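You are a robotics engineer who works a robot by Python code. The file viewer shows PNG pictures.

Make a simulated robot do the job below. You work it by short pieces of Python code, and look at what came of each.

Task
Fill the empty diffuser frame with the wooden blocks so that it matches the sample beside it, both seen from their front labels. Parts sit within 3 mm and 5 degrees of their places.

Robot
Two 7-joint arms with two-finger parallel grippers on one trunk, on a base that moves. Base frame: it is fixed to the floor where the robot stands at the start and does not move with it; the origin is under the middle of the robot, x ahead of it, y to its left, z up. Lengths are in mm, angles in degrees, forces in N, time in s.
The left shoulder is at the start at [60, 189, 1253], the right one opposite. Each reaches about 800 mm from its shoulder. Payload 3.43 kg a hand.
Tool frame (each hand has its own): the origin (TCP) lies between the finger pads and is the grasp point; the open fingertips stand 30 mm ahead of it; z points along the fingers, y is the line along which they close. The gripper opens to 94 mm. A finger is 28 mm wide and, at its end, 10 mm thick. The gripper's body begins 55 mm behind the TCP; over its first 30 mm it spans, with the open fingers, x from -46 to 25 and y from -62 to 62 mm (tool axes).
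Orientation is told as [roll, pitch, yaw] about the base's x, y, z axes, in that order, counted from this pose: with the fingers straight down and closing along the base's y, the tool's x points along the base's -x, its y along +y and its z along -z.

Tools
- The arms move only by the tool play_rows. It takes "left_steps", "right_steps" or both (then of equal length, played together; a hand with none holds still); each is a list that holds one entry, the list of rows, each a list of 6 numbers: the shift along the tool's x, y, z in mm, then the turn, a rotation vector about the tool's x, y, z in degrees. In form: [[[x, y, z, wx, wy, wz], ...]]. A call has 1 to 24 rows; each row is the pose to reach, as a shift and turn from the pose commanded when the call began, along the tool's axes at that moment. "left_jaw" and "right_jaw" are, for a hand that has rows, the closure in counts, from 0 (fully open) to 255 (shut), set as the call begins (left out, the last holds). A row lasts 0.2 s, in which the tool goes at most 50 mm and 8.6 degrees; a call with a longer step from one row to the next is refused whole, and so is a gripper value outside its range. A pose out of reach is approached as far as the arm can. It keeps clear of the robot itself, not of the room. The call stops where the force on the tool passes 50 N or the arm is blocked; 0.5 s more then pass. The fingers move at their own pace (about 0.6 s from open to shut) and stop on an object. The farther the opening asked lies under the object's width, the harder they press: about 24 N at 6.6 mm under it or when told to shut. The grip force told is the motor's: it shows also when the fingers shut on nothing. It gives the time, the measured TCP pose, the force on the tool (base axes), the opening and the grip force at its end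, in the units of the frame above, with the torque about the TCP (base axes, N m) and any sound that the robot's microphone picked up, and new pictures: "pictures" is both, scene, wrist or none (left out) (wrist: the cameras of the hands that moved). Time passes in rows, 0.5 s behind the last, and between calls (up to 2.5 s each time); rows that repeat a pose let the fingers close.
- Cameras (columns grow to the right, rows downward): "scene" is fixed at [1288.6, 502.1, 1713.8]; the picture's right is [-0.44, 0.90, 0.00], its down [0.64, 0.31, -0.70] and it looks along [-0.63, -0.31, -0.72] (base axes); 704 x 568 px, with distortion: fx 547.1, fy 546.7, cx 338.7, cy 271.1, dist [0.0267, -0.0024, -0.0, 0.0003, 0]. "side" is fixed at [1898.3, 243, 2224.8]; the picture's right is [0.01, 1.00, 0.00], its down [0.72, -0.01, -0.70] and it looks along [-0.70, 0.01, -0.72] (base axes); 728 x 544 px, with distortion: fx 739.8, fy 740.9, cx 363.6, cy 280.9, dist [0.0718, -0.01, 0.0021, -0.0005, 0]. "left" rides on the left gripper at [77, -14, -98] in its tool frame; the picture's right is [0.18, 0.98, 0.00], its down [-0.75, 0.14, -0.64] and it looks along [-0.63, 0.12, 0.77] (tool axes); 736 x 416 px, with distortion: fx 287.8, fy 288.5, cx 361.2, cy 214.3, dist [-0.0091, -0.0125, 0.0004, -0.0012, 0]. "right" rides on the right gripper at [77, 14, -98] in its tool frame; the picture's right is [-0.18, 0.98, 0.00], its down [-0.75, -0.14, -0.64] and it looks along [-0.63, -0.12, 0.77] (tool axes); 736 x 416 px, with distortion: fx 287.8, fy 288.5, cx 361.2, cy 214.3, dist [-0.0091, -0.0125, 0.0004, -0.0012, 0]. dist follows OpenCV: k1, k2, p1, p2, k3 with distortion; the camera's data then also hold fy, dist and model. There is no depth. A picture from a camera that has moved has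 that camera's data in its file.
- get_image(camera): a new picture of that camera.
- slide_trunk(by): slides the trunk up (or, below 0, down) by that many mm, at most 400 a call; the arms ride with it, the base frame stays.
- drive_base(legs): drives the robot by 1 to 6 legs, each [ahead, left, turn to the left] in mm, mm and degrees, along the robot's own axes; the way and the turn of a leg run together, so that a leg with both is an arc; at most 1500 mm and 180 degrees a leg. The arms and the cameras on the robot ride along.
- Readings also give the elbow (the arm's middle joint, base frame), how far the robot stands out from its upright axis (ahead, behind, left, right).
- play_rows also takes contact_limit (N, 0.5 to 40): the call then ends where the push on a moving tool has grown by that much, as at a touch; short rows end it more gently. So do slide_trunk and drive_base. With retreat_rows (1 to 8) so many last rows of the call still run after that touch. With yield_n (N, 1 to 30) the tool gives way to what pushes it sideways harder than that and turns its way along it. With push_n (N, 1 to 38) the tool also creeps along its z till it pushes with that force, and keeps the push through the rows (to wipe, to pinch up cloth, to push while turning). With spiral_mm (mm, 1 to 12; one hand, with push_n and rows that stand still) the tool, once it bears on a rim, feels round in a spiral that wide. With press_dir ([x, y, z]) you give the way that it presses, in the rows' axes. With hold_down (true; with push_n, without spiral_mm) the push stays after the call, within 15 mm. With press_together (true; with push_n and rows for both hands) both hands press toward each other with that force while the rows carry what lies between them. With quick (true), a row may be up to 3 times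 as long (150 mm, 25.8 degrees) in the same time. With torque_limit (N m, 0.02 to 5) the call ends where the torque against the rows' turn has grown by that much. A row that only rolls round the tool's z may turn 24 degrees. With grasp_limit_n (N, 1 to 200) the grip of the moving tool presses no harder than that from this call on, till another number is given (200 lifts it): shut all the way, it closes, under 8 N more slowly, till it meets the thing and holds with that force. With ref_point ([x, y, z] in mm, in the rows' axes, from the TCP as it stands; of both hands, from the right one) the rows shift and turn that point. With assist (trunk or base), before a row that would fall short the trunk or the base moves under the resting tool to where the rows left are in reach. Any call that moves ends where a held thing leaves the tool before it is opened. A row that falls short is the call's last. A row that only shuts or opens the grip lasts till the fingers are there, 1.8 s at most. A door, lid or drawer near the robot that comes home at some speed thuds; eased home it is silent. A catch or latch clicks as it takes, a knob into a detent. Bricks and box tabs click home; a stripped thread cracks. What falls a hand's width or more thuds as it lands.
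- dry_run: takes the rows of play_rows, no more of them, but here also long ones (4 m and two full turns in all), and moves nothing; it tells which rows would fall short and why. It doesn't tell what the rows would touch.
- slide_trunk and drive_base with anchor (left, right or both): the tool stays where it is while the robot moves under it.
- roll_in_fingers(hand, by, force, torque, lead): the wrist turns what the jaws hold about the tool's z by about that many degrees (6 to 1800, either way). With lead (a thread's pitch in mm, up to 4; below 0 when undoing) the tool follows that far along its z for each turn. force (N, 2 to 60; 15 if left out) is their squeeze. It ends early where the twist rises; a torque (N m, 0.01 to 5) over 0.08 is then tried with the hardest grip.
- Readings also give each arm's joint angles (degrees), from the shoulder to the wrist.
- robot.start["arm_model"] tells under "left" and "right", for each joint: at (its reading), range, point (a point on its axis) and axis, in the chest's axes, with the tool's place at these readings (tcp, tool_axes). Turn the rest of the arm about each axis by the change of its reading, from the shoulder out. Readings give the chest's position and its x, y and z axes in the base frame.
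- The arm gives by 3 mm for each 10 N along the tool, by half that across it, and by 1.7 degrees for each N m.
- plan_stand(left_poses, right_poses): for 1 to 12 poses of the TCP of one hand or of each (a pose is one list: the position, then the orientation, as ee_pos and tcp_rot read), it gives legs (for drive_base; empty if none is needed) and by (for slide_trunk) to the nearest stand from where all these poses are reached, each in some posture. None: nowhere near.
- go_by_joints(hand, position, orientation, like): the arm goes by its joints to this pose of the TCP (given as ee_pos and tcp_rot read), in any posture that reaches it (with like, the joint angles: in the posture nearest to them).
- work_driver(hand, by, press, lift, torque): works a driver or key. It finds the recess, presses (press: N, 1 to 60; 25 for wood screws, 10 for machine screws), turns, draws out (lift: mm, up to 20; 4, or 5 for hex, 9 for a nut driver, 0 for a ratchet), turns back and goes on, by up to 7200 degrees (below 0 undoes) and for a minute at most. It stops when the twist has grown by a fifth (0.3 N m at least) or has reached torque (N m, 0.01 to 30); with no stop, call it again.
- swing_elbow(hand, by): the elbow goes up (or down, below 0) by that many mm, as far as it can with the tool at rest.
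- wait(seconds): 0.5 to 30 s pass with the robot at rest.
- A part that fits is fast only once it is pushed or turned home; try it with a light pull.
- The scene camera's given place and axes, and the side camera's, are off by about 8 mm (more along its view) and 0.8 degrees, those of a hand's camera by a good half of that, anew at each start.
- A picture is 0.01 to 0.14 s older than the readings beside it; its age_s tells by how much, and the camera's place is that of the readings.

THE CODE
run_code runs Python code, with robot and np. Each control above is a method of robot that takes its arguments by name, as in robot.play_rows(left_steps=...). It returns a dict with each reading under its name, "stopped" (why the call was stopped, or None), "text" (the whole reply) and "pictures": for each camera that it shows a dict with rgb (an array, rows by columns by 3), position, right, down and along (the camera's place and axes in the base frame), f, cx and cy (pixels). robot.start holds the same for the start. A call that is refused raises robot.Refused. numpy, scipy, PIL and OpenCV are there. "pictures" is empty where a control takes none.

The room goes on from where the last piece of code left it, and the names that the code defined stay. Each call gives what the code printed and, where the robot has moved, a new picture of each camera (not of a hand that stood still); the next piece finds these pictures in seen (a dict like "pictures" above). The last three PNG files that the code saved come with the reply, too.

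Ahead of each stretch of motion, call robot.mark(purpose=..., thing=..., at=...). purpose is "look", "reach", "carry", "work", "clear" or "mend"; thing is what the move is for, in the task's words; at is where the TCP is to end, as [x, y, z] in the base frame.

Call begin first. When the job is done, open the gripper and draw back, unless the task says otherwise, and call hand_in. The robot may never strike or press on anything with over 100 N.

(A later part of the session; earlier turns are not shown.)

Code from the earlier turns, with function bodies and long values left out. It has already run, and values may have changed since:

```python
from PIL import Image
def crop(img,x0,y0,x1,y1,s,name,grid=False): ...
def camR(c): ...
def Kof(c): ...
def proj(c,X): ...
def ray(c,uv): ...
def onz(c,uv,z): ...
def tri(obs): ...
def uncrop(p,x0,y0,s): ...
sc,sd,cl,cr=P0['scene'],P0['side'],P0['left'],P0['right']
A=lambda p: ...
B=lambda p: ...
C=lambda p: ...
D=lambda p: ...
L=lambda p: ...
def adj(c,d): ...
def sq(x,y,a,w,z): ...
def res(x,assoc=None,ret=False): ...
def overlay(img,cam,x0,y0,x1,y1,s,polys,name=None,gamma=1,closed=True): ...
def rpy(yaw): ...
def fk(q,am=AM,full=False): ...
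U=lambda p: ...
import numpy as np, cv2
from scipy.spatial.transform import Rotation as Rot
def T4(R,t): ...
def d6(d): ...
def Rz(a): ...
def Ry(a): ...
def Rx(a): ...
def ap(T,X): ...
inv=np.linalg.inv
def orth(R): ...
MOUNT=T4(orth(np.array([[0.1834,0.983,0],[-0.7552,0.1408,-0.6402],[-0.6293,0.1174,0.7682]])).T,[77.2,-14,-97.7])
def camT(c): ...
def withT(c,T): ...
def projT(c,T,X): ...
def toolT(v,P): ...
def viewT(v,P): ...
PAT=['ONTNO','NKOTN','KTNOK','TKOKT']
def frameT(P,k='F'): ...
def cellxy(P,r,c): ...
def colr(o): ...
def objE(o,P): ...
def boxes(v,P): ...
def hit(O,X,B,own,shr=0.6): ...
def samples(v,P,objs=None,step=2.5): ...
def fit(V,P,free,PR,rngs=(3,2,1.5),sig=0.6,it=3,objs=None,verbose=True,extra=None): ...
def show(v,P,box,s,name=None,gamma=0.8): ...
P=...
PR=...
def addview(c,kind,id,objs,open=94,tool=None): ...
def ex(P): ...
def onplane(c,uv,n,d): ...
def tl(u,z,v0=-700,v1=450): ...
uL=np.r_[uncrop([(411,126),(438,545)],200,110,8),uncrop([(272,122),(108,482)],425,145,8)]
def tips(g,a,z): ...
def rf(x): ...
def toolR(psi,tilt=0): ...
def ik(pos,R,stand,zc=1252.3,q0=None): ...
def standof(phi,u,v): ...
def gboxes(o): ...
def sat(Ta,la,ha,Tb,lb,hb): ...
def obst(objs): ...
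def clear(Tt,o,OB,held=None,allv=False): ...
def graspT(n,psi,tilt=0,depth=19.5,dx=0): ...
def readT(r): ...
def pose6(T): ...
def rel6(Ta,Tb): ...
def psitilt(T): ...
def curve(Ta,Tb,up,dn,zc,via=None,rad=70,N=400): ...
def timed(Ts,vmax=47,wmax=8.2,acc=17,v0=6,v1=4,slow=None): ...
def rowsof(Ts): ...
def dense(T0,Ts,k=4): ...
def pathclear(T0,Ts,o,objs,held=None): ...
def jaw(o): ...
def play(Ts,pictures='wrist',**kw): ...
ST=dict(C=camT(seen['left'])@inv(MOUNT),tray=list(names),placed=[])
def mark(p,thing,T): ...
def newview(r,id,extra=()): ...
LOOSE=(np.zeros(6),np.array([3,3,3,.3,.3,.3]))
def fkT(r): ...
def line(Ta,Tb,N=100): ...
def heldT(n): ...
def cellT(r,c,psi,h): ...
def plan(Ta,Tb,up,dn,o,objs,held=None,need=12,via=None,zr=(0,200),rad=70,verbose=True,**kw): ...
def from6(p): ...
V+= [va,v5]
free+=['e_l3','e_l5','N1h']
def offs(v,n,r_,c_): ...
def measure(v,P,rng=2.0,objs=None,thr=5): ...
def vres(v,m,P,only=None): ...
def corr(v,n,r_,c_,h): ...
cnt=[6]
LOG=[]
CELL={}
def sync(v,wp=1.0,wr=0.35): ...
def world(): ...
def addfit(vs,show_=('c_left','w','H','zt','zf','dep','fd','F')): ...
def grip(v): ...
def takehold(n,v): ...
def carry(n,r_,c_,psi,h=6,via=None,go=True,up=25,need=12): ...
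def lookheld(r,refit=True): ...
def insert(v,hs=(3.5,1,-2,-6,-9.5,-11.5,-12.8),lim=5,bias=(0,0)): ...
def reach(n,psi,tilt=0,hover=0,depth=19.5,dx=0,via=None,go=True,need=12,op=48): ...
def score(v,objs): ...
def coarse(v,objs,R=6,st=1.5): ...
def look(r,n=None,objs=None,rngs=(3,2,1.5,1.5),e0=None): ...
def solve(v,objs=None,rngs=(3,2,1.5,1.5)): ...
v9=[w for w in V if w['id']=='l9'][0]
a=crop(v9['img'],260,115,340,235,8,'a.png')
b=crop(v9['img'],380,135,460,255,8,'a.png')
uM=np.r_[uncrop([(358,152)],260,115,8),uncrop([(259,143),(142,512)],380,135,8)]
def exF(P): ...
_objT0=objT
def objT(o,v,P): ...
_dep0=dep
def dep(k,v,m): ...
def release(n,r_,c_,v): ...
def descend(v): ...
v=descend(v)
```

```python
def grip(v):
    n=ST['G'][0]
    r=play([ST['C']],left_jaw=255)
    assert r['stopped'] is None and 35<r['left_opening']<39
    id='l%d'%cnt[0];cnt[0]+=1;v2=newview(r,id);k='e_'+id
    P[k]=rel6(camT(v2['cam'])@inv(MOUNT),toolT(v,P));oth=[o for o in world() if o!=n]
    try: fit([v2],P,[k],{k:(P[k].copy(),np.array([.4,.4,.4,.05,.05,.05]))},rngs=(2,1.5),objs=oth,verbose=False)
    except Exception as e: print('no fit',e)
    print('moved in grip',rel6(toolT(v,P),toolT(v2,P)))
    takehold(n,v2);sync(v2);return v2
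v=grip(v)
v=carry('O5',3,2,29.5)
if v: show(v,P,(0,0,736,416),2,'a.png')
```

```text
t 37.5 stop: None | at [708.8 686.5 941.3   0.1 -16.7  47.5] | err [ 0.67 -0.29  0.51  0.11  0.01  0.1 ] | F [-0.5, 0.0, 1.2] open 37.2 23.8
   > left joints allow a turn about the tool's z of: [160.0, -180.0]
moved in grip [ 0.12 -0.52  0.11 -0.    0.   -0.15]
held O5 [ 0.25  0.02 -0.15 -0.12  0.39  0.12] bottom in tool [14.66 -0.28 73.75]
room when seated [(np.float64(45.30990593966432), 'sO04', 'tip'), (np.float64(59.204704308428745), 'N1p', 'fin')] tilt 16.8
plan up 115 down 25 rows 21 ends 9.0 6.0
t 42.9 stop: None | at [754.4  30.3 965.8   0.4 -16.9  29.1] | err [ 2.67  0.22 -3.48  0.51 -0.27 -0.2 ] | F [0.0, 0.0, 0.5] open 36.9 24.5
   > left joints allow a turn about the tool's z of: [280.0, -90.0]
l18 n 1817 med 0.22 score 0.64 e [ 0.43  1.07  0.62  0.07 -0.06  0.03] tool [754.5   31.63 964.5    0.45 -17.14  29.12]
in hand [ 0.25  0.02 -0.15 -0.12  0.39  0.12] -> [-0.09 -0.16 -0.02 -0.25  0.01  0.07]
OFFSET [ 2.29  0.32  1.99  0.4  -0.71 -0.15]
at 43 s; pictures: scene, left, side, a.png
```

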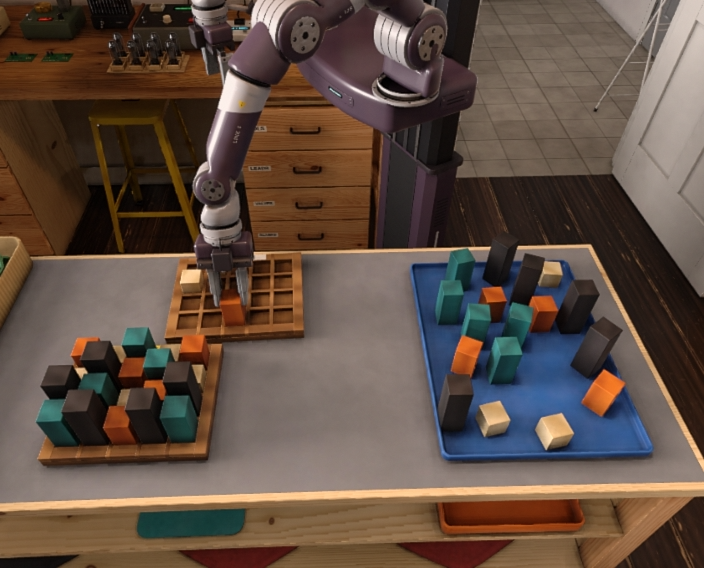

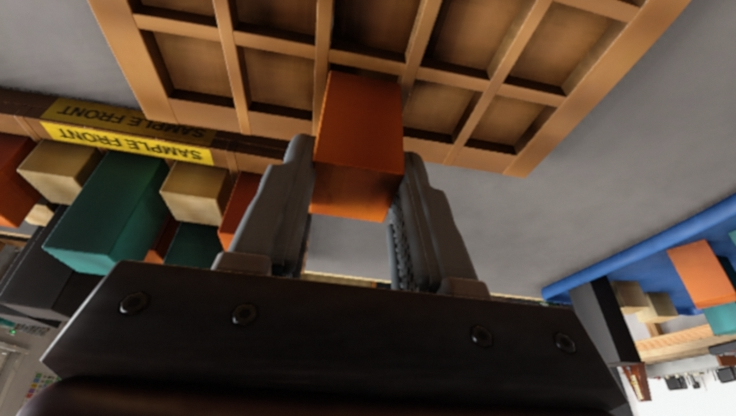

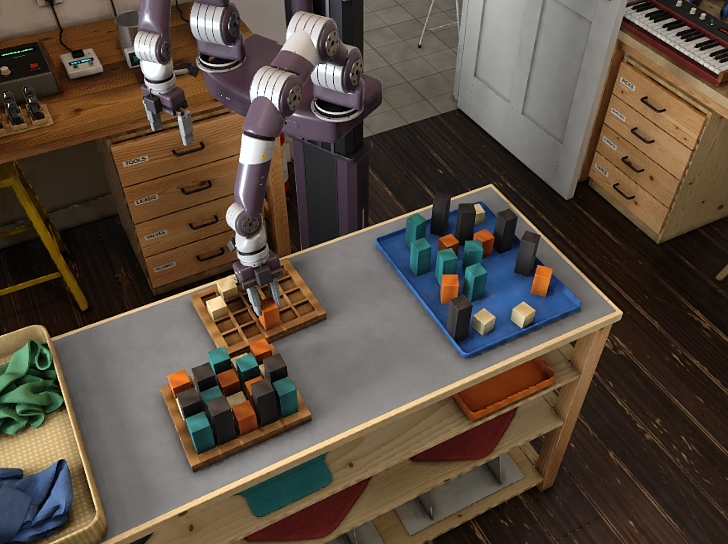

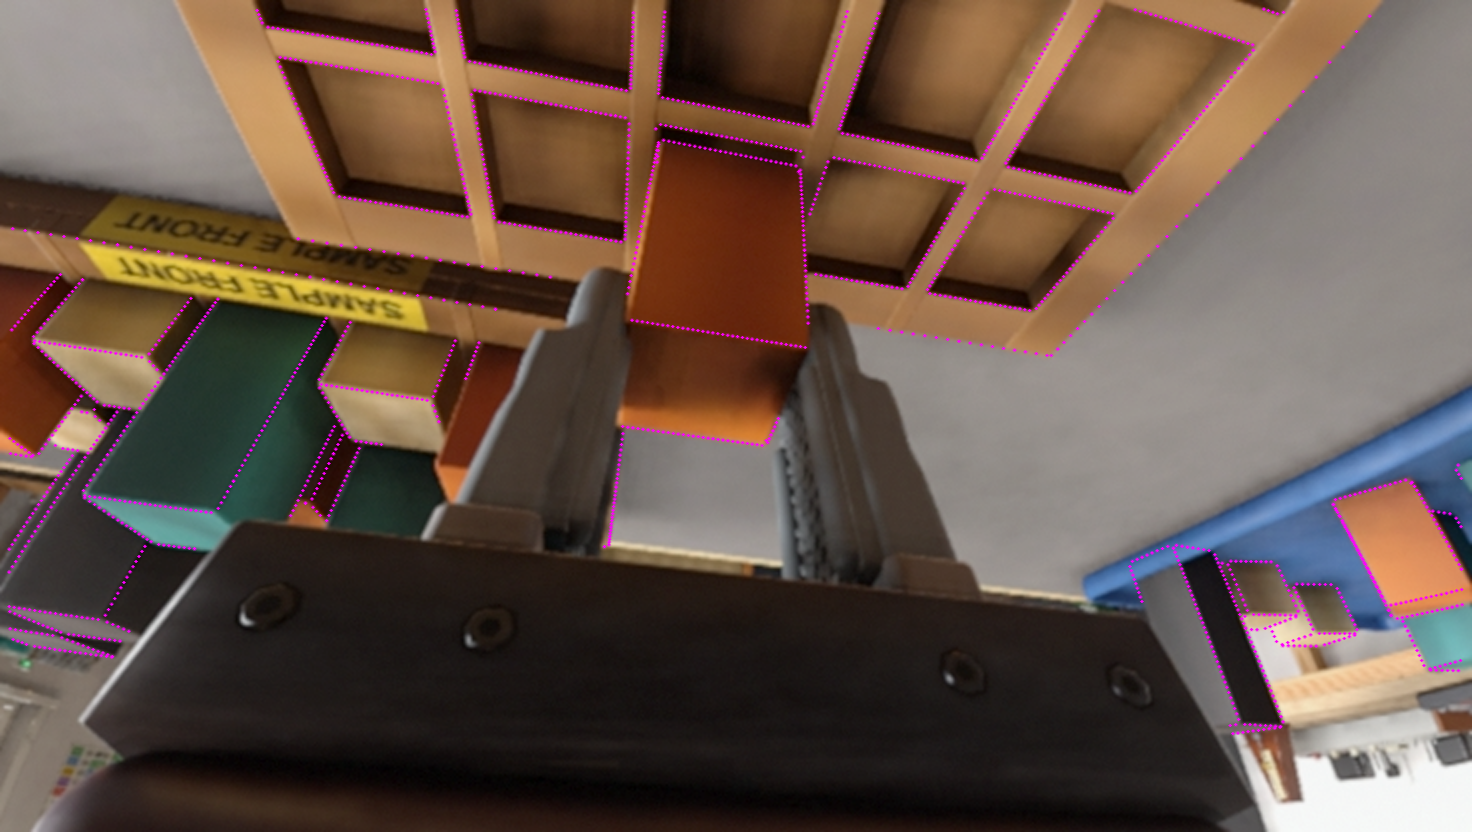

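```python
def corr(v,n,r_,c_,h):
    d,Tc=offs(v,n,r_,c_);Tb=objT(n+'h',v,P);Tt=toolT(v,P)
    Rw=Tc[:3,:3]@Rot.from_rotvec(np.radians(-d[3:]*[0.7,0.7,1])).as_matrix()@Tc[:3,:3].T
    goal=ap(Tc,[0,0,h]);Tn=T4(Rw@Tt[:3,:3],goal+Rw@(Tt[:3,3]-Tb[:3,3]))
    return ST['C']@inv(Tt)@Tn
def sync(v,wp=1.0,wr=0.4):
    a=pose6(ST['C']);b=pose6(toolT(v,P));r=ST['r']
    b[3:]=np.mean([pose6(readT(r))[3:],pose6(camT(v['cam'])@inv(MOUNT))[3:],pose6(fkT(r))[3:]],0)
    d=b-a;d[5]=(d[5]+180)%360-180
    ST['C']=from6(a+d*np.r_[[wp]*3,[wr]*3]);return d
def insert(v,hs=(1,-2,-6,-9.5,-11.5,-12.8),lim=5,bias=(0,0)):
    n,r_,c_=ST['cell'];d=offs(v,n,r_,c_)[0];h0=d[2];lat=np.linalg.norm(d[:2])
    pre=[max(2.5,min(h0,2.5+(h0-2.5)*0.4))]
    if lat>1.5 or h0>7: pre.append(max(2.0,(pre[0]+1)/2))
    hs=pre+list(hs)
    Ts=[corr(v,n,r_,c_,h) for h in hs];Tc=offs(v,n,r_,c_)[1]
    for T in Ts: T[:3,3]+=Tc[:3,:3]@[bias[0],bias[1],0]
    r=play(Ts,contact_limit=lim);v2=lookheld(r,refit=False);d=offs(v2,n,r_,c_)[0]
    ST['C']=from6(np.r_[pose6(toolT(v2,P))[:3],pose6(Ts[-1])[3:]])
    ST['seated']=bool(d[2]<-8.5 and np.abs(d[:2]).max()<2.0);LOG.append((n,r_,c_,d))
    print('SEATED' if ST['seated'] else 'NOT SEATED',r['left_wrist_torque']);return v2
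free.append('O5h');addfit([v]);print(offs(v,'O5',3,2)[0])
v=insert(v)
show(v,P,(260,20,460,240),5,'a.png');
```

```text
sc0 2566 med|r| 0.18; sd0 1952 med|r| 0.14; l0 860 med|r| 0.23; l1 1075 med|r| 0.20; l2b 1210 med|r| 0.25; l3 810 med|r| 0.25; l5 1585 med|r| 0.21; l9 1178 med|r| 0.27; l15 478 med|r| 0.25; l18 1974 med|r| 0.19; 
c_left [ 2.93  1.82  7.23  0.22 -0.03  0.3 ]; w [37.58  0.24]; H [ 39.48  64.42  89.32 114.28]; zt [867.14]; zf [888.16]; dep [10.19]; fd [45.85 39.02 38.59 39.09]; F [699.54  -0.07  29.45]
[ 2.35  0.33  1.87  0.4  -0.63 -0.15]
t 44.5 stop: stopped in row 6 (left hand): the force on the tool changed by as much as was asked; the commanded pose now lies on the row's line, as far along as the tool got | at [752.4  29.3 963.4  -0.1 -16.4  29.8] | err [ 1.57 -1.2   9.64  0.27 -0.18  0.26] | F [-0.1, -0.2, 0.9] open 36.9 24.0
   > left joints allow a turn about the tool's z of: [280.0, -90.0]
   > stopped in row 6 (left hand): the force on the tool changed by as much as was asked; the commanded pose now lies on the row's line, as far along as the tool got
l19 n 1813 med 0.18 score 0.65 e [-0.86  1.22  1.12  0.01  0.01  0.06] tool [752.95  30.01 962.89  -0.02 -16.54  29.78]
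OFFSET [-0.81 -0.47 -0.01 -0.04 -0.06  0.37]
NOT SEATED [0.0, 0.03, 0.0]
at 45 s; pictures: scene, side, a.png
```

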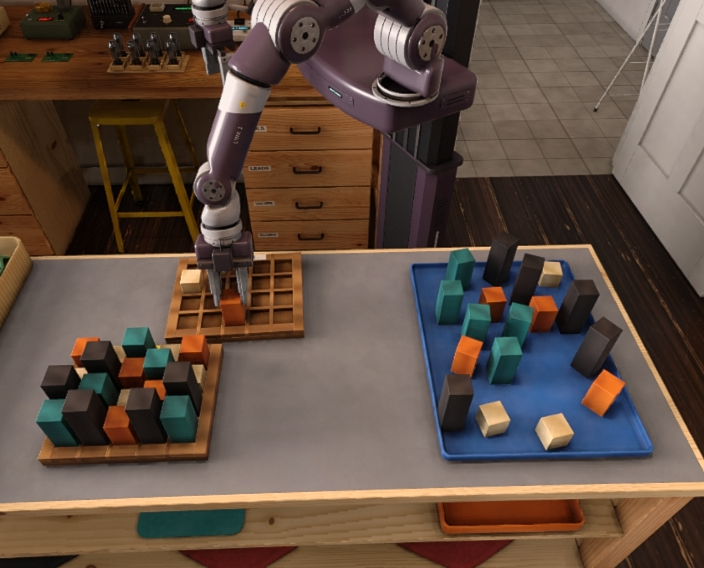

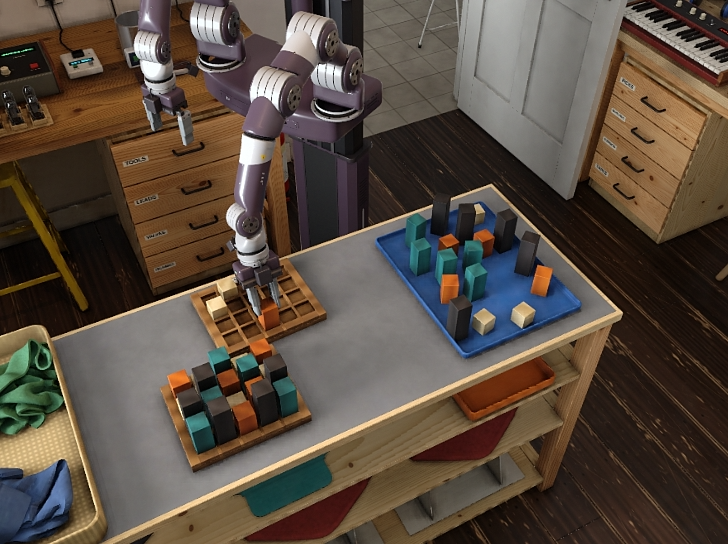

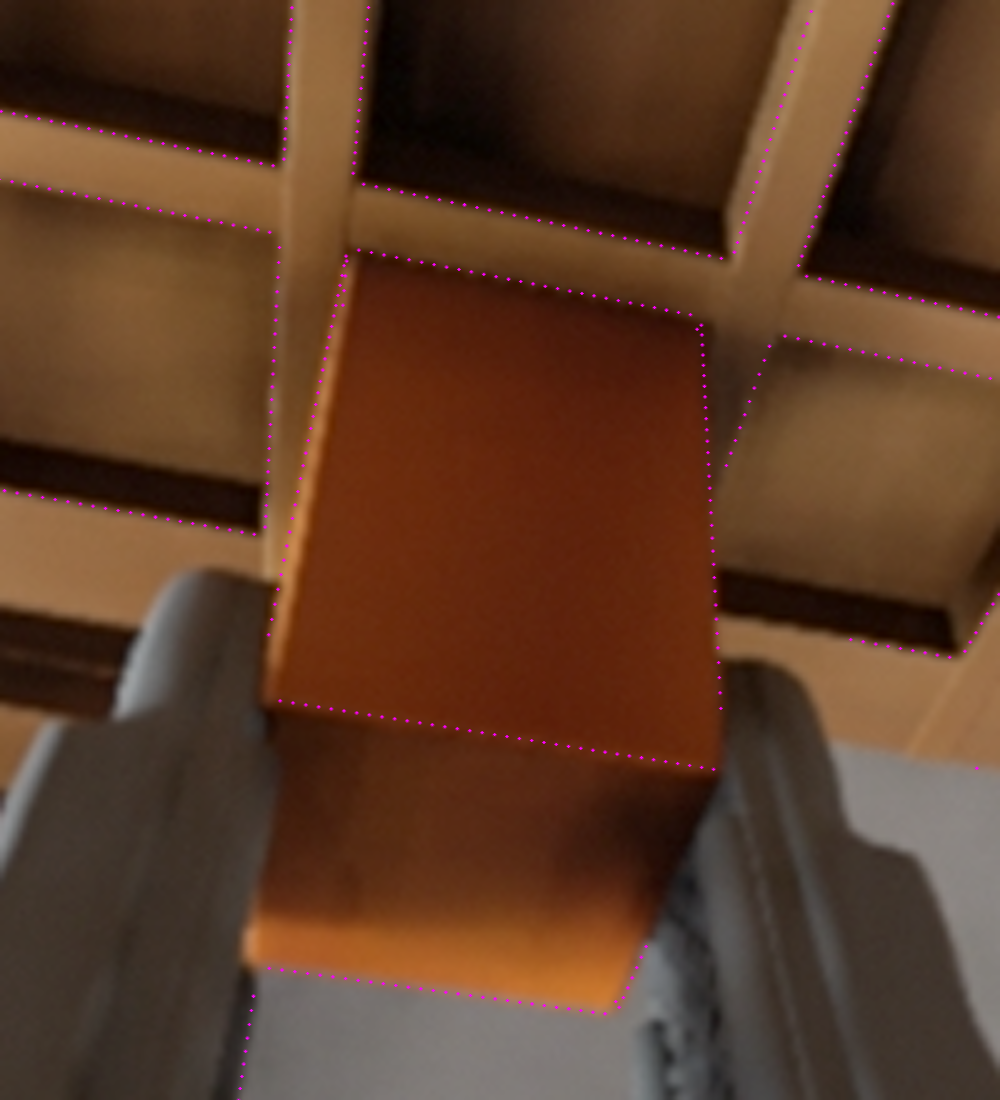

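```python
old=P['O5h'].copy();fit([v],P,['O5h'],{'O5h':(old,np.array([.5,.3,.3,.2,.3,.2]))},rngs=(2,1.5),objs=['O5h'],verbose=False);print(old,P['O5h'],offs(v,'O5',3,2)[0])
def corr(v,n,r_,c_,h,kt=0.0):
    d,Tc=offs(v,n,r_,c_);Tb=objT(n+'h',v,P);Tt=toolT(v,P)
    Rw=Tc[:3,:3]@Rot.from_rotvec(np.radians(-d[3:]*[kt,kt,0.8])).as_matrix()@Tc[:3,:3].T
    goal=ap(Tc,[0,0,h]);Tn=T4(Rw@Tt[:3,:3],goal+Rw@(Tt[:3,3]-Tb[:3,3]))
    return ST['C']@inv(Tt)@Tn
def align(v,h=2.0,kt=0.7):
    n,r_,c_=ST['cell'];h0=offs(v,n,r_,c_)[0][2]
    Tn=corr(v,n,r_,c_,h,kt)
    r=play([Tn]);return lookheld(r,refit=False)
def insert(v,hs=(0.5,-1.5,-3.5,-6.5,-9,-10.5,-11.7,-12.8),lim=5,bias=(0,0)):
    n,r_,c_=ST['cell'];d=offs(v,n,r_,c_)[0];h0=d[2];lat=np.linalg.norm(d[:2])
    pre=[] if (h0<3 and h0>1 and lat<0.3) else ([2.0] if h0<6 else [(h0+2)/2,2.0])
    hs=pre+list(hs)
    Ts=[corr(v,n,r_,c_,h) for h in hs];Tc=offs(v,n,r_,c_)[1]
    for T in Ts: T[:3,3]+=Tc[:3,:3]@[bias[0],bias[1],0]
    r=play(Ts,contact_limit=lim);v2=lookheld(r,refit=False);d=offs(v2,n,r_,c_)[0]
    ST['C']=from6(np.r_[pose6(toolT(v2,P))[:3],pose6(Ts[-1])[3:]])
    ST['seated']=bool(d[2]<-8.5 and np.abs(d[:2]).max()<2.0);LOG.append((n,r_,c_,d))
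    print('SEATED' if ST['seated'] else 'NOT SEATED',r['left_wrist_torque']);return v2
robot.mark(purpose='mend',thing='wooden block (orange) on the rim of its cell',at=[752.9,30.8,953.0])
v=align(v,1.5,0)
if np.abs(offs(v,'O5',3,2)[0][:2]).max()<0.8:
    robot.mark(purpose='carry',thing='wooden block (orange) to the empty frame',at=[752.9,30.8,953.0])
    v=insert(v)
show(v,P,(260,20,460,240),5,'a.png');
```

```text
[-0.03 -0.13 -0.03 -0.24  0.05  0.04] [-0.31 -0.26 -0.   -0.4   0.27 -0.06] [-1.08 -0.61  0.02 -0.19  0.16  0.27]
t 45.1 stop: None | at [753.1  29.5 963.    0.  -16.3  29.4] | err [-1.86 -1.47 -0.39  0.41 -0.02 -0.12] | F [-0.5, 0.7, -1.1] open 36.9 23.9
   > left joints allow a turn about the tool's z of: [280.0, -90.0]
l20 n 1805 med 0.19 score 0.65 e [-1.01  0.29  0.83  0.08 -0.08 -0.  ] tool [752.63  30.48 963.47   0.04 -16.47  29.25]
OFFSET [-1.23 -0.03  0.58 -0.13  0.23 -0.25]
at 45 s; pictures: scene, side, a.png
```

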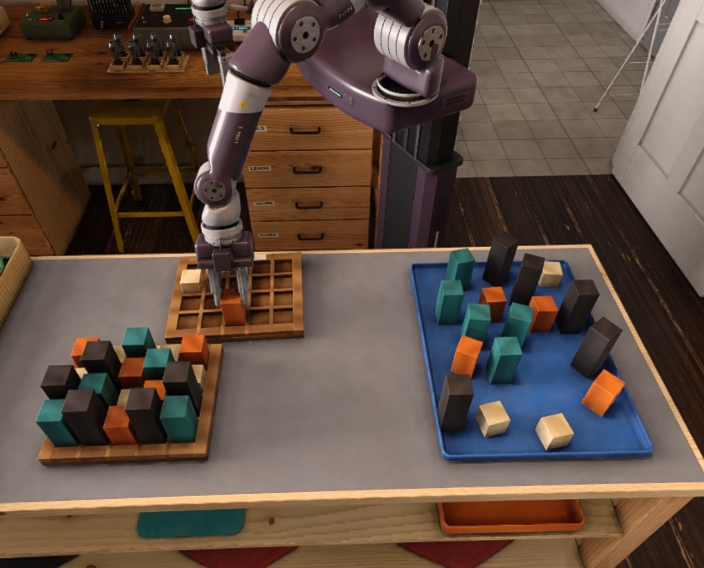

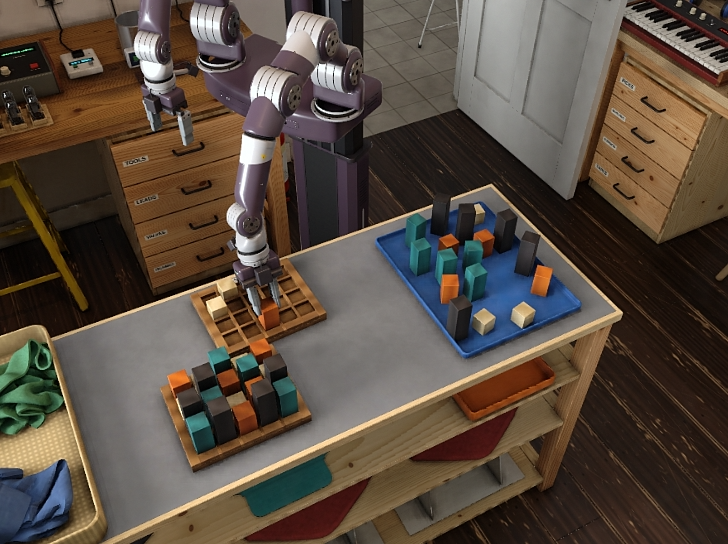

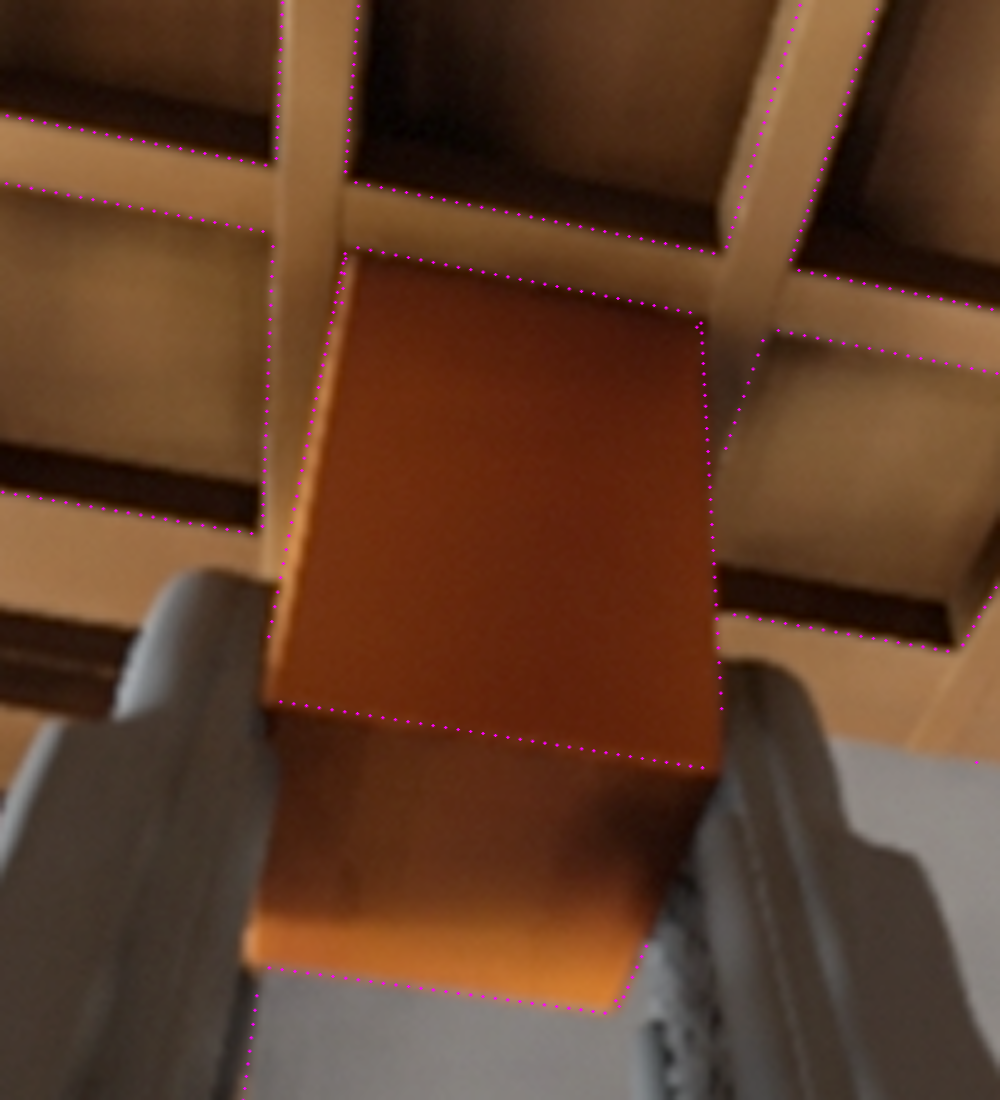

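```python
v=align(v,1.5,0)
if np.abs(offs(v,'O5',3,2)[0][:2]).max()<0.7:
    robot.mark(purpose='carry',thing='wooden block (orange) to the empty frame',at=[753.7,31.1,953.0])
    v=insert(v)
show(v,P,(260,20,460,240),5,'a.png');
```

```text
t 45.5 stop: None | at [753.8  31.4 964.7   0.  -16.3  29.4] | err [-1.14  0.13 -1.11  0.34 -0.03 -0.24] | F [0.7, 0.1, -0.1] open 36.9 24.2
   > left joints allow a turn about the tool's z of: [280.0, -90.0]
l21 n 1826 med 0.17 score 0.66 e [-0.46 -0.6  -0.01  0.01 -0.08  0.03] tool [754.19  31.55 964.31   0.04 -16.47  29.29]
OFFSET [ 0.65  0.13  1.42 -0.13  0.22 -0.2 ]
t 47.5 stop: None | at [752.5  29.1 953.9  -0.1 -16.5  29.8] | err [-0.87 -1.94  2.59  0.23 -0.31  0.07] | F [0.1, 0.5, 2.2] open 36.9 23.9
   > left joints allow a turn about the tool's z of: [280.0, -90.0]
l22 n 1803 med 0.18 score 0.66 e [-0.23  0.9   1.04 -0.1  -0.01  0.03] tool [753.31  30.28 952.71   0.05 -16.68  29.76]
OFFSET [ -0.45  -0.47 -10.15  -0.12   0.01   0.27]
SEATED [0.04, -0.09, 0.01]
at 48 s; pictures: scene, left, side, a.png
```

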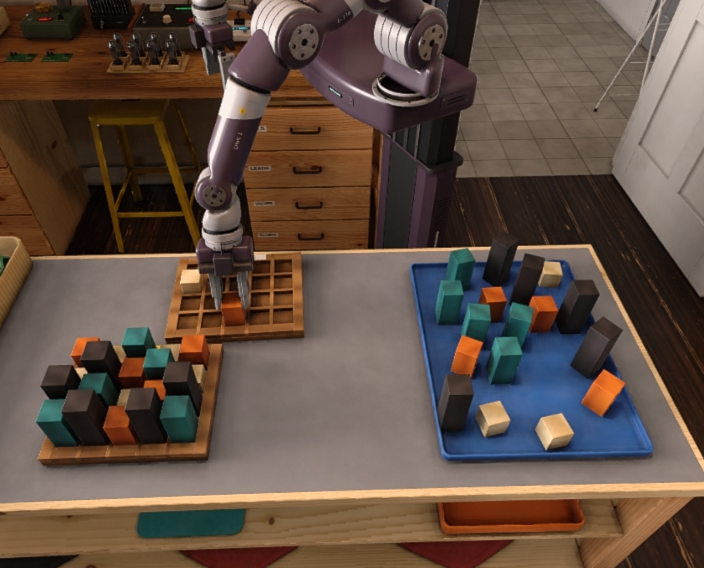

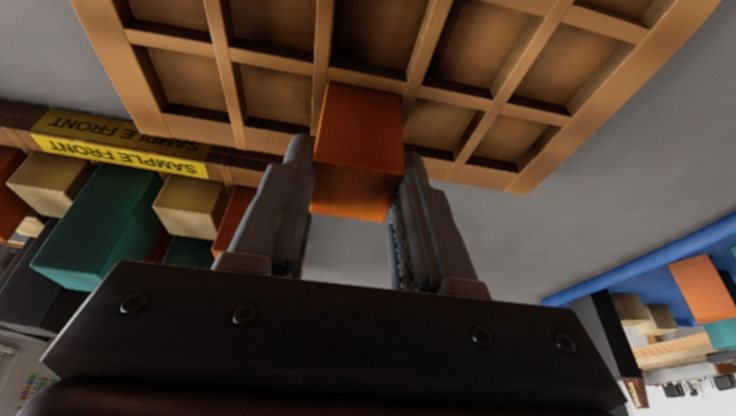

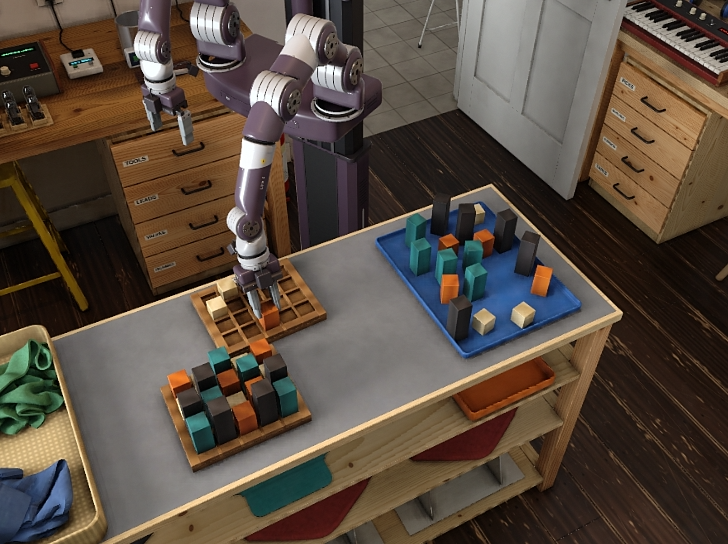

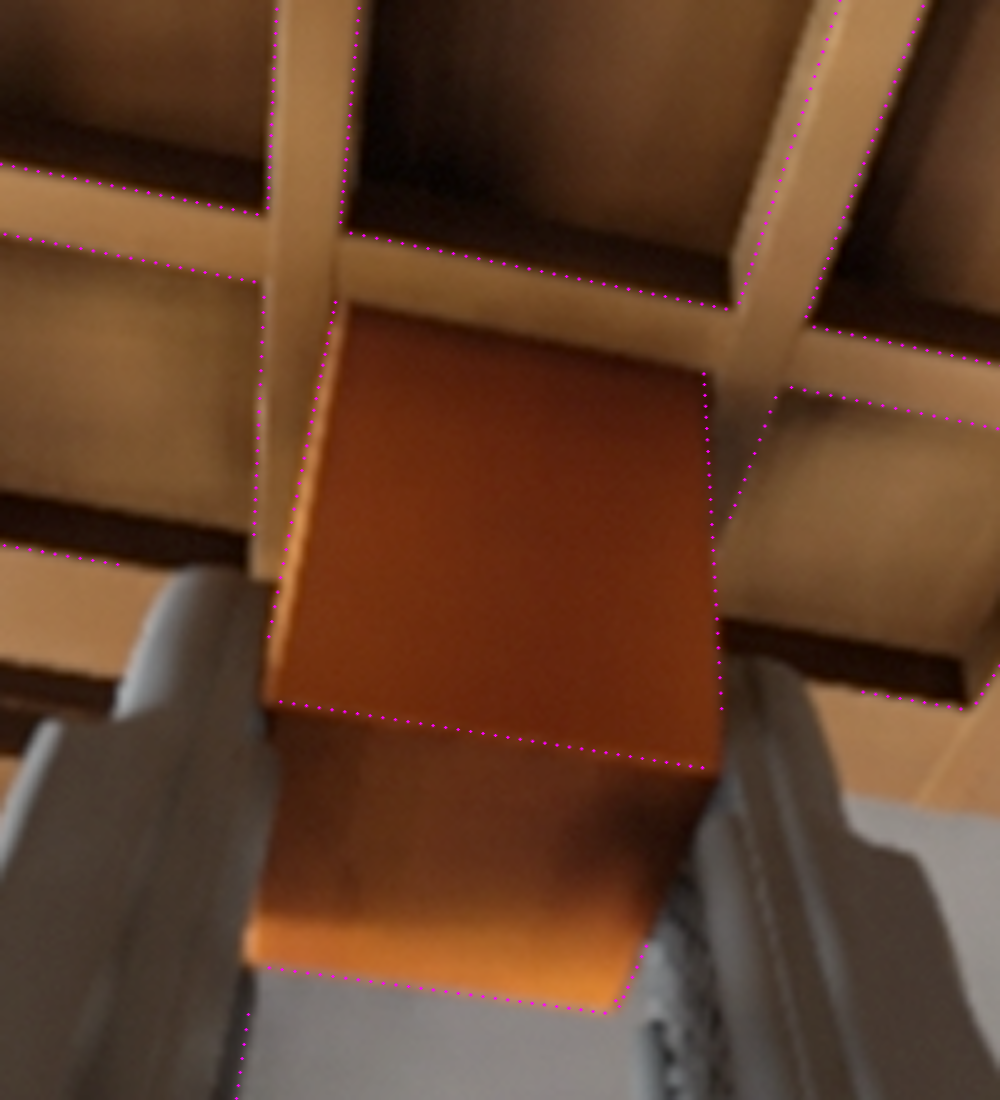

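```python
v=release('O5',3,2,v)
v=reach('N5',39.5,tilt=11,hover=32)
if v:
    show(v,P,(0,0,736,416),2,'a.png')
```

```text
t 48.1 stop: None | at [753.4  29.5 950.    0.1 -16.3  29.8] | err [ 1.2  -0.54 -1.83  0.43 -0.19  0.06] | F [0.4, 0.6, 1.2] open 48.0 0.1
   > left joints allow a turn about the tool's z of: [280.0, -90.0]
l23 n 1656 med 0.18 score 0.70 e [ 0.68  1.08  0.38  0.02 -0.02  0.05] tool [753.49  30.41 950.33   0.13 -16.58  29.73]
placed O5 (3, 2) [-0.57 -0.33  0.29]
grasp room [(np.float64(24.5), 'T5', 'cam'), (np.float64(25.6), 'N4', 'fin')]
plan up 28 down 53 rows 18 ends 5.0 9.2
t 52.8 stop: None | at [733.7 630.3 950.8  -0.1 -11.   39.5] | err [-0.11 -1.34  2.7   0.11 -0.13 -0.02] | F [0.6, -0.6, -0.4] open 48.0 0.2
   > left joints allow a turn about the tool's z of: [160.0, -180.0]
l24 n 582 med 0.31 score 0.43 e [-0.61  0.2   0.05  0.23  0.23 -0.01] tool [733.07 630.11 951.34  -0.13 -10.9   39.56]
off aim [-0.21 -0.76 -2.78  0.13  0.1   0.01]
at 53 s; pictures: scene, left, side, a.png
```

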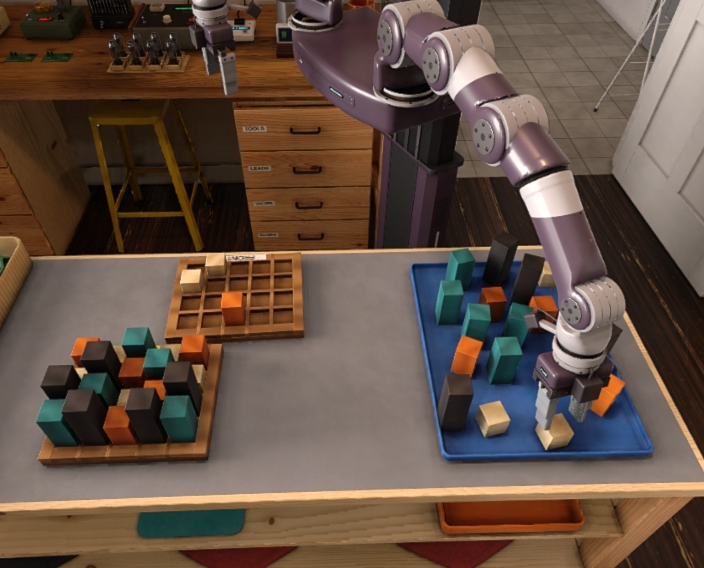

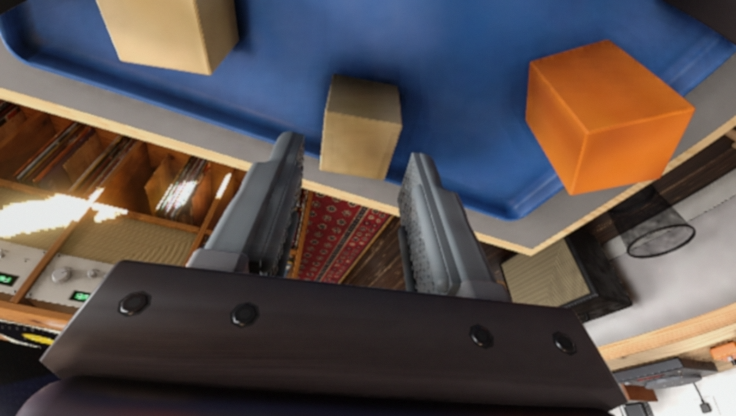

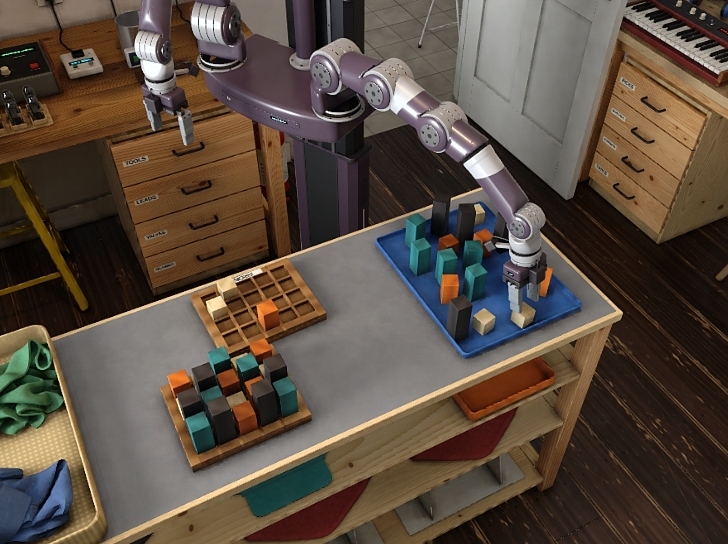

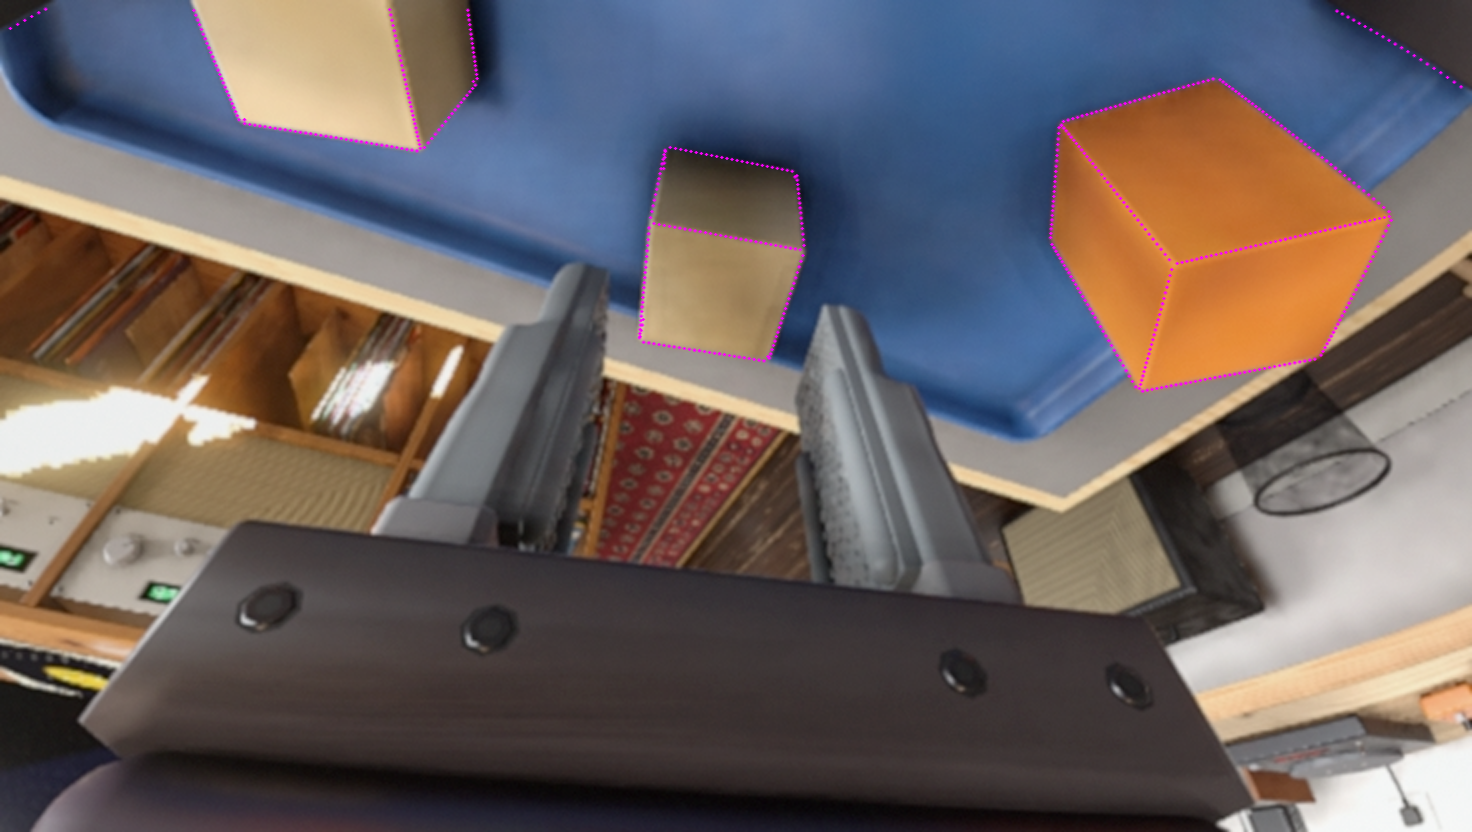

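```python
v=descend(v);v=grip(v)
v=carry('N5',2,2,29.5,h=11)
if v: show(v,P,(0,0,736,416),2,'a.png')
```

```text
t 54.1 stop: None | at [732.1 630.5 913.8   0.  -10.9  39.4] | err [ 0.02  0.41 -1.31 -0.01 -0.06 -0.  ] | F [-0.8, 0.5, -0.6] open 48.0 0.1
   > left joints allow a turn about the tool's z of: [160.0, -180.0]
l25 n 629 med 0.24 score 0.38 e [ 0.89  0.08 -0.45  0.12  0.21  0.02] tool [732.06 630.76 915.53  -0.13 -10.87  39.55]
off aim [0.87 0.38 0.89 0.13 0.13 0.01]
t 54.6 stop: None | at [731.8 630.7 914.2  -0.1 -11.1  39.5] | err [ 0.03 -0.35 -0.8  -0.06 -0.13 -0.06] | F [0.0, 0.3, 0.7] open 37.0 23.9
   > left joints allow a turn about the tool's z of: [160.0, -180.0]
moved in grip [ 0.04 -0.06 -0.08 -0.05 -0.01 -0.03]
held N5 [-0.24  0.05  0.16  0.02  0.23  0.09] bottom in tool [ 3.   -0.25 48.62]
room when seated [(np.float64(12.682400935537942), 'O5p', 'tip'), (np.float64(29.992082996369753), 'N1p', 'fin')] tilt 11.1
plan up 100 down 40 rows 20 ends 12 7.6
t 59.7 stop: None | at [715.3   8.  946.9   0.  -11.1  29.2] | err [ 3.15  0.56 -2.31  0.07 -0.3  -0.04] | F [0.4, -0.8, -0.5] open 37.0 23.9
   > left joints allow a turn about the tool's z of: [270.0, -90.0]
l27 n 1866 med 0.21 score 0.68 e [ 1.05  1.22 -0.99 -0.08  0.08  0.07] tool [715.26   9.29 945.89   0.16 -11.34  29.24]
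in hand [-0.24  0.05  0.16  0.02  0.23  0.09] -> [-0.64 -0.04  0.7  -0.02  0.23 -0.05]
OFFSET [ 1.58  0.19 10.02  0.21 -0.23 -0.23]
at 60 s; pictures: scene, left, side, a.png
```

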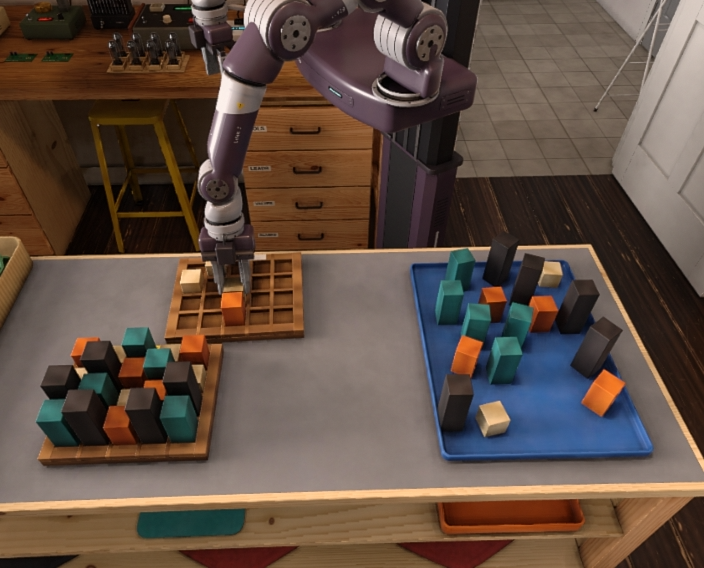

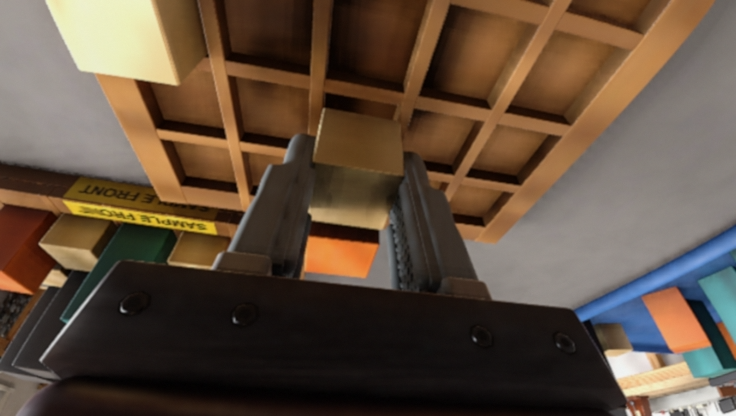

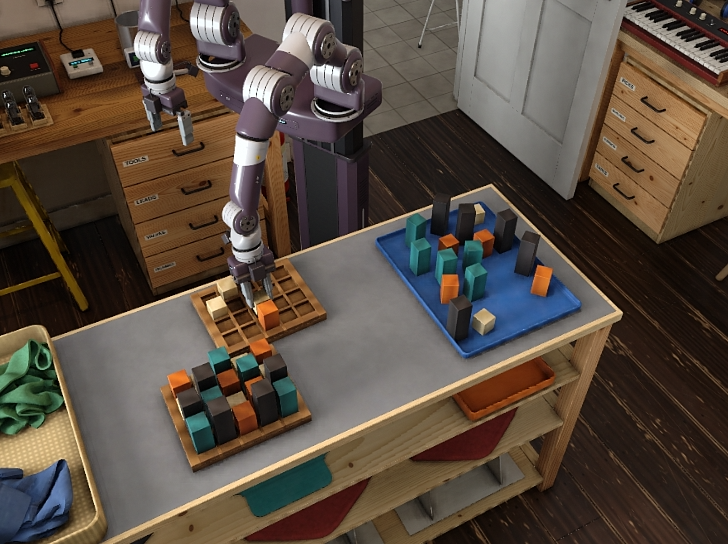

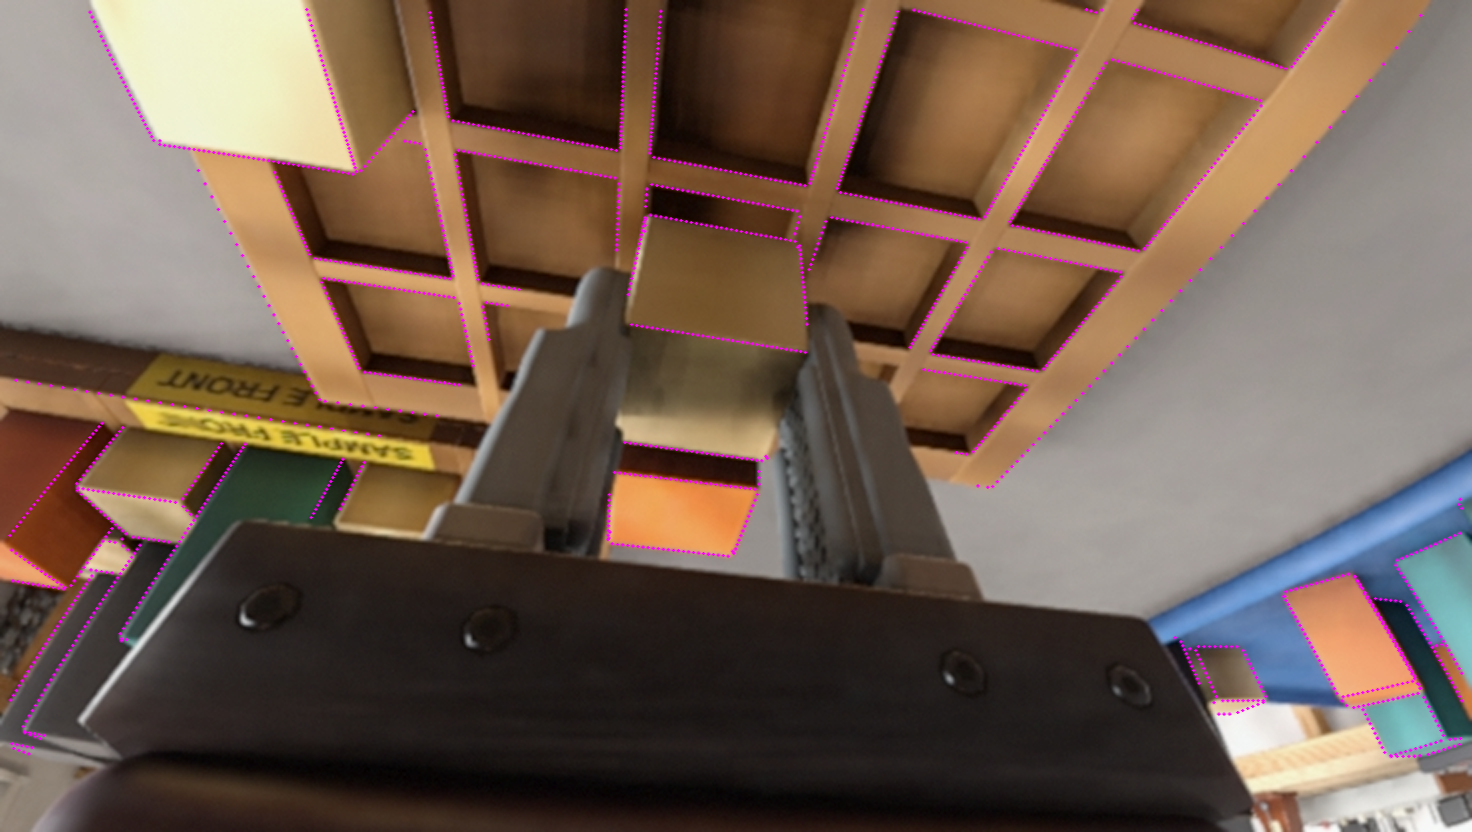

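```python
HP=np.array([1.,.4,0.1,.15,.15,.2])
PR['N5h']=(np.zeros(6),HP);fit([v],P,['N5h'],PR,rngs=(2,1.5),objs=['N5h'],verbose=False);print(P['N5h'],offs(v,'N5',2,2)[0])
_takehold=takehold
def takehold(n,v):
    Tt=toolT(v,P);ps,_=psitilt(Tt);Tb=objT(n,v,P)
    Tb[:3,:3]=Rz(ps);Hh=inv(Tt)@Tb;Hh[1,3]=-0.3
    P['_h'+n+'h']=Hh;P[n+'h']=np.zeros(6)
    if n in ST['tray']: ST['tray'].remove(n)
    v['objs']=[o for o in v['objs'] if o!=n]+[n+'h']
    PR[n+'h']=(np.zeros(6),HP)
    fit([v],P,[n+'h'],PR,rngs=(3,2,1.5),objs=[n+'h'],verbose=False)
    print('held',n,P[n+'h'],'bottom in tool',heldT(n)[:3,3])
def seat(v,direct=0.9):
    n,r_,c_=ST['cell'];d=offs(v,n,r_,c_)[0]
    if np.abs(d[:2]).max()>direct:
        v=align(v,3.0,0.5 if np.abs(d[3:5]).max()>0.7 else 0)
        d=offs(v,n,r_,c_)[0]
        if np.abs(d[:2]).max()>1.3 or d[2]<1.2: print('hold on');return v
    return insert(v)
v=seat(v)
show(v,P,(260,20,460,240),5,'a.png');
```

```text
[-0.2  -0.07  0.19  0.    0.13 -0.06] [ 2.03  0.16  9.52  0.23 -0.34 -0.23]
t 60.3 stop: None | at [713.4   7.  939.9   0.1 -11.1  29.2] | err [ 1.39  1.28 -2.45  0.17 -0.26 -0.21] | F [0.2, 0.0, -0.9] open 37.0 24.0
   > left joints allow a turn about the tool's z of: [270.0, -90.0]
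l28 n 1833 med 0.22 score 0.67 e [-0.65 -0.56 -0.29 -0.03  0.01  0.09] tool [714.25   8.16 938.89   0.21 -11.36  29.24]
OFFSET [ 0.62 -0.29  2.51  0.29 -0.36 -0.23]
t 62.9 stop: stopped in row 9 (left hand): the force on the tool changed by as much as was asked; the commanded pose now lies on the row's line, as far along as the tool got | at [713.8   5.9 926.7   0.1 -11.3  29.7] | err [ 1.99  0.47  1.45  0.2  -0.31  0.1 ] | F [1.2, 0.7, 0.1] open 37.0 24.1
   > left joints allow a turn about the tool's z of: [280.0, -90.0]
   > stopped in row 9 (left hand): the force on the tool changed by as much as was asked; the commanded pose now lies on the row's line, as far along as the tool got
l29 n 1797 med 0.24 score 0.68 e [-0.32  0.41  1.32  0.05  0.04  0.09] tool [713.67   8.05 925.83   0.17 -11.38  29.74]
OFFSET [  0.06  -0.07 -10.54   0.25  -0.37   0.26]
SEATED [0.0, -0.06, 0.01]
at 63 s; pictures: scene, left, side, a.png
```

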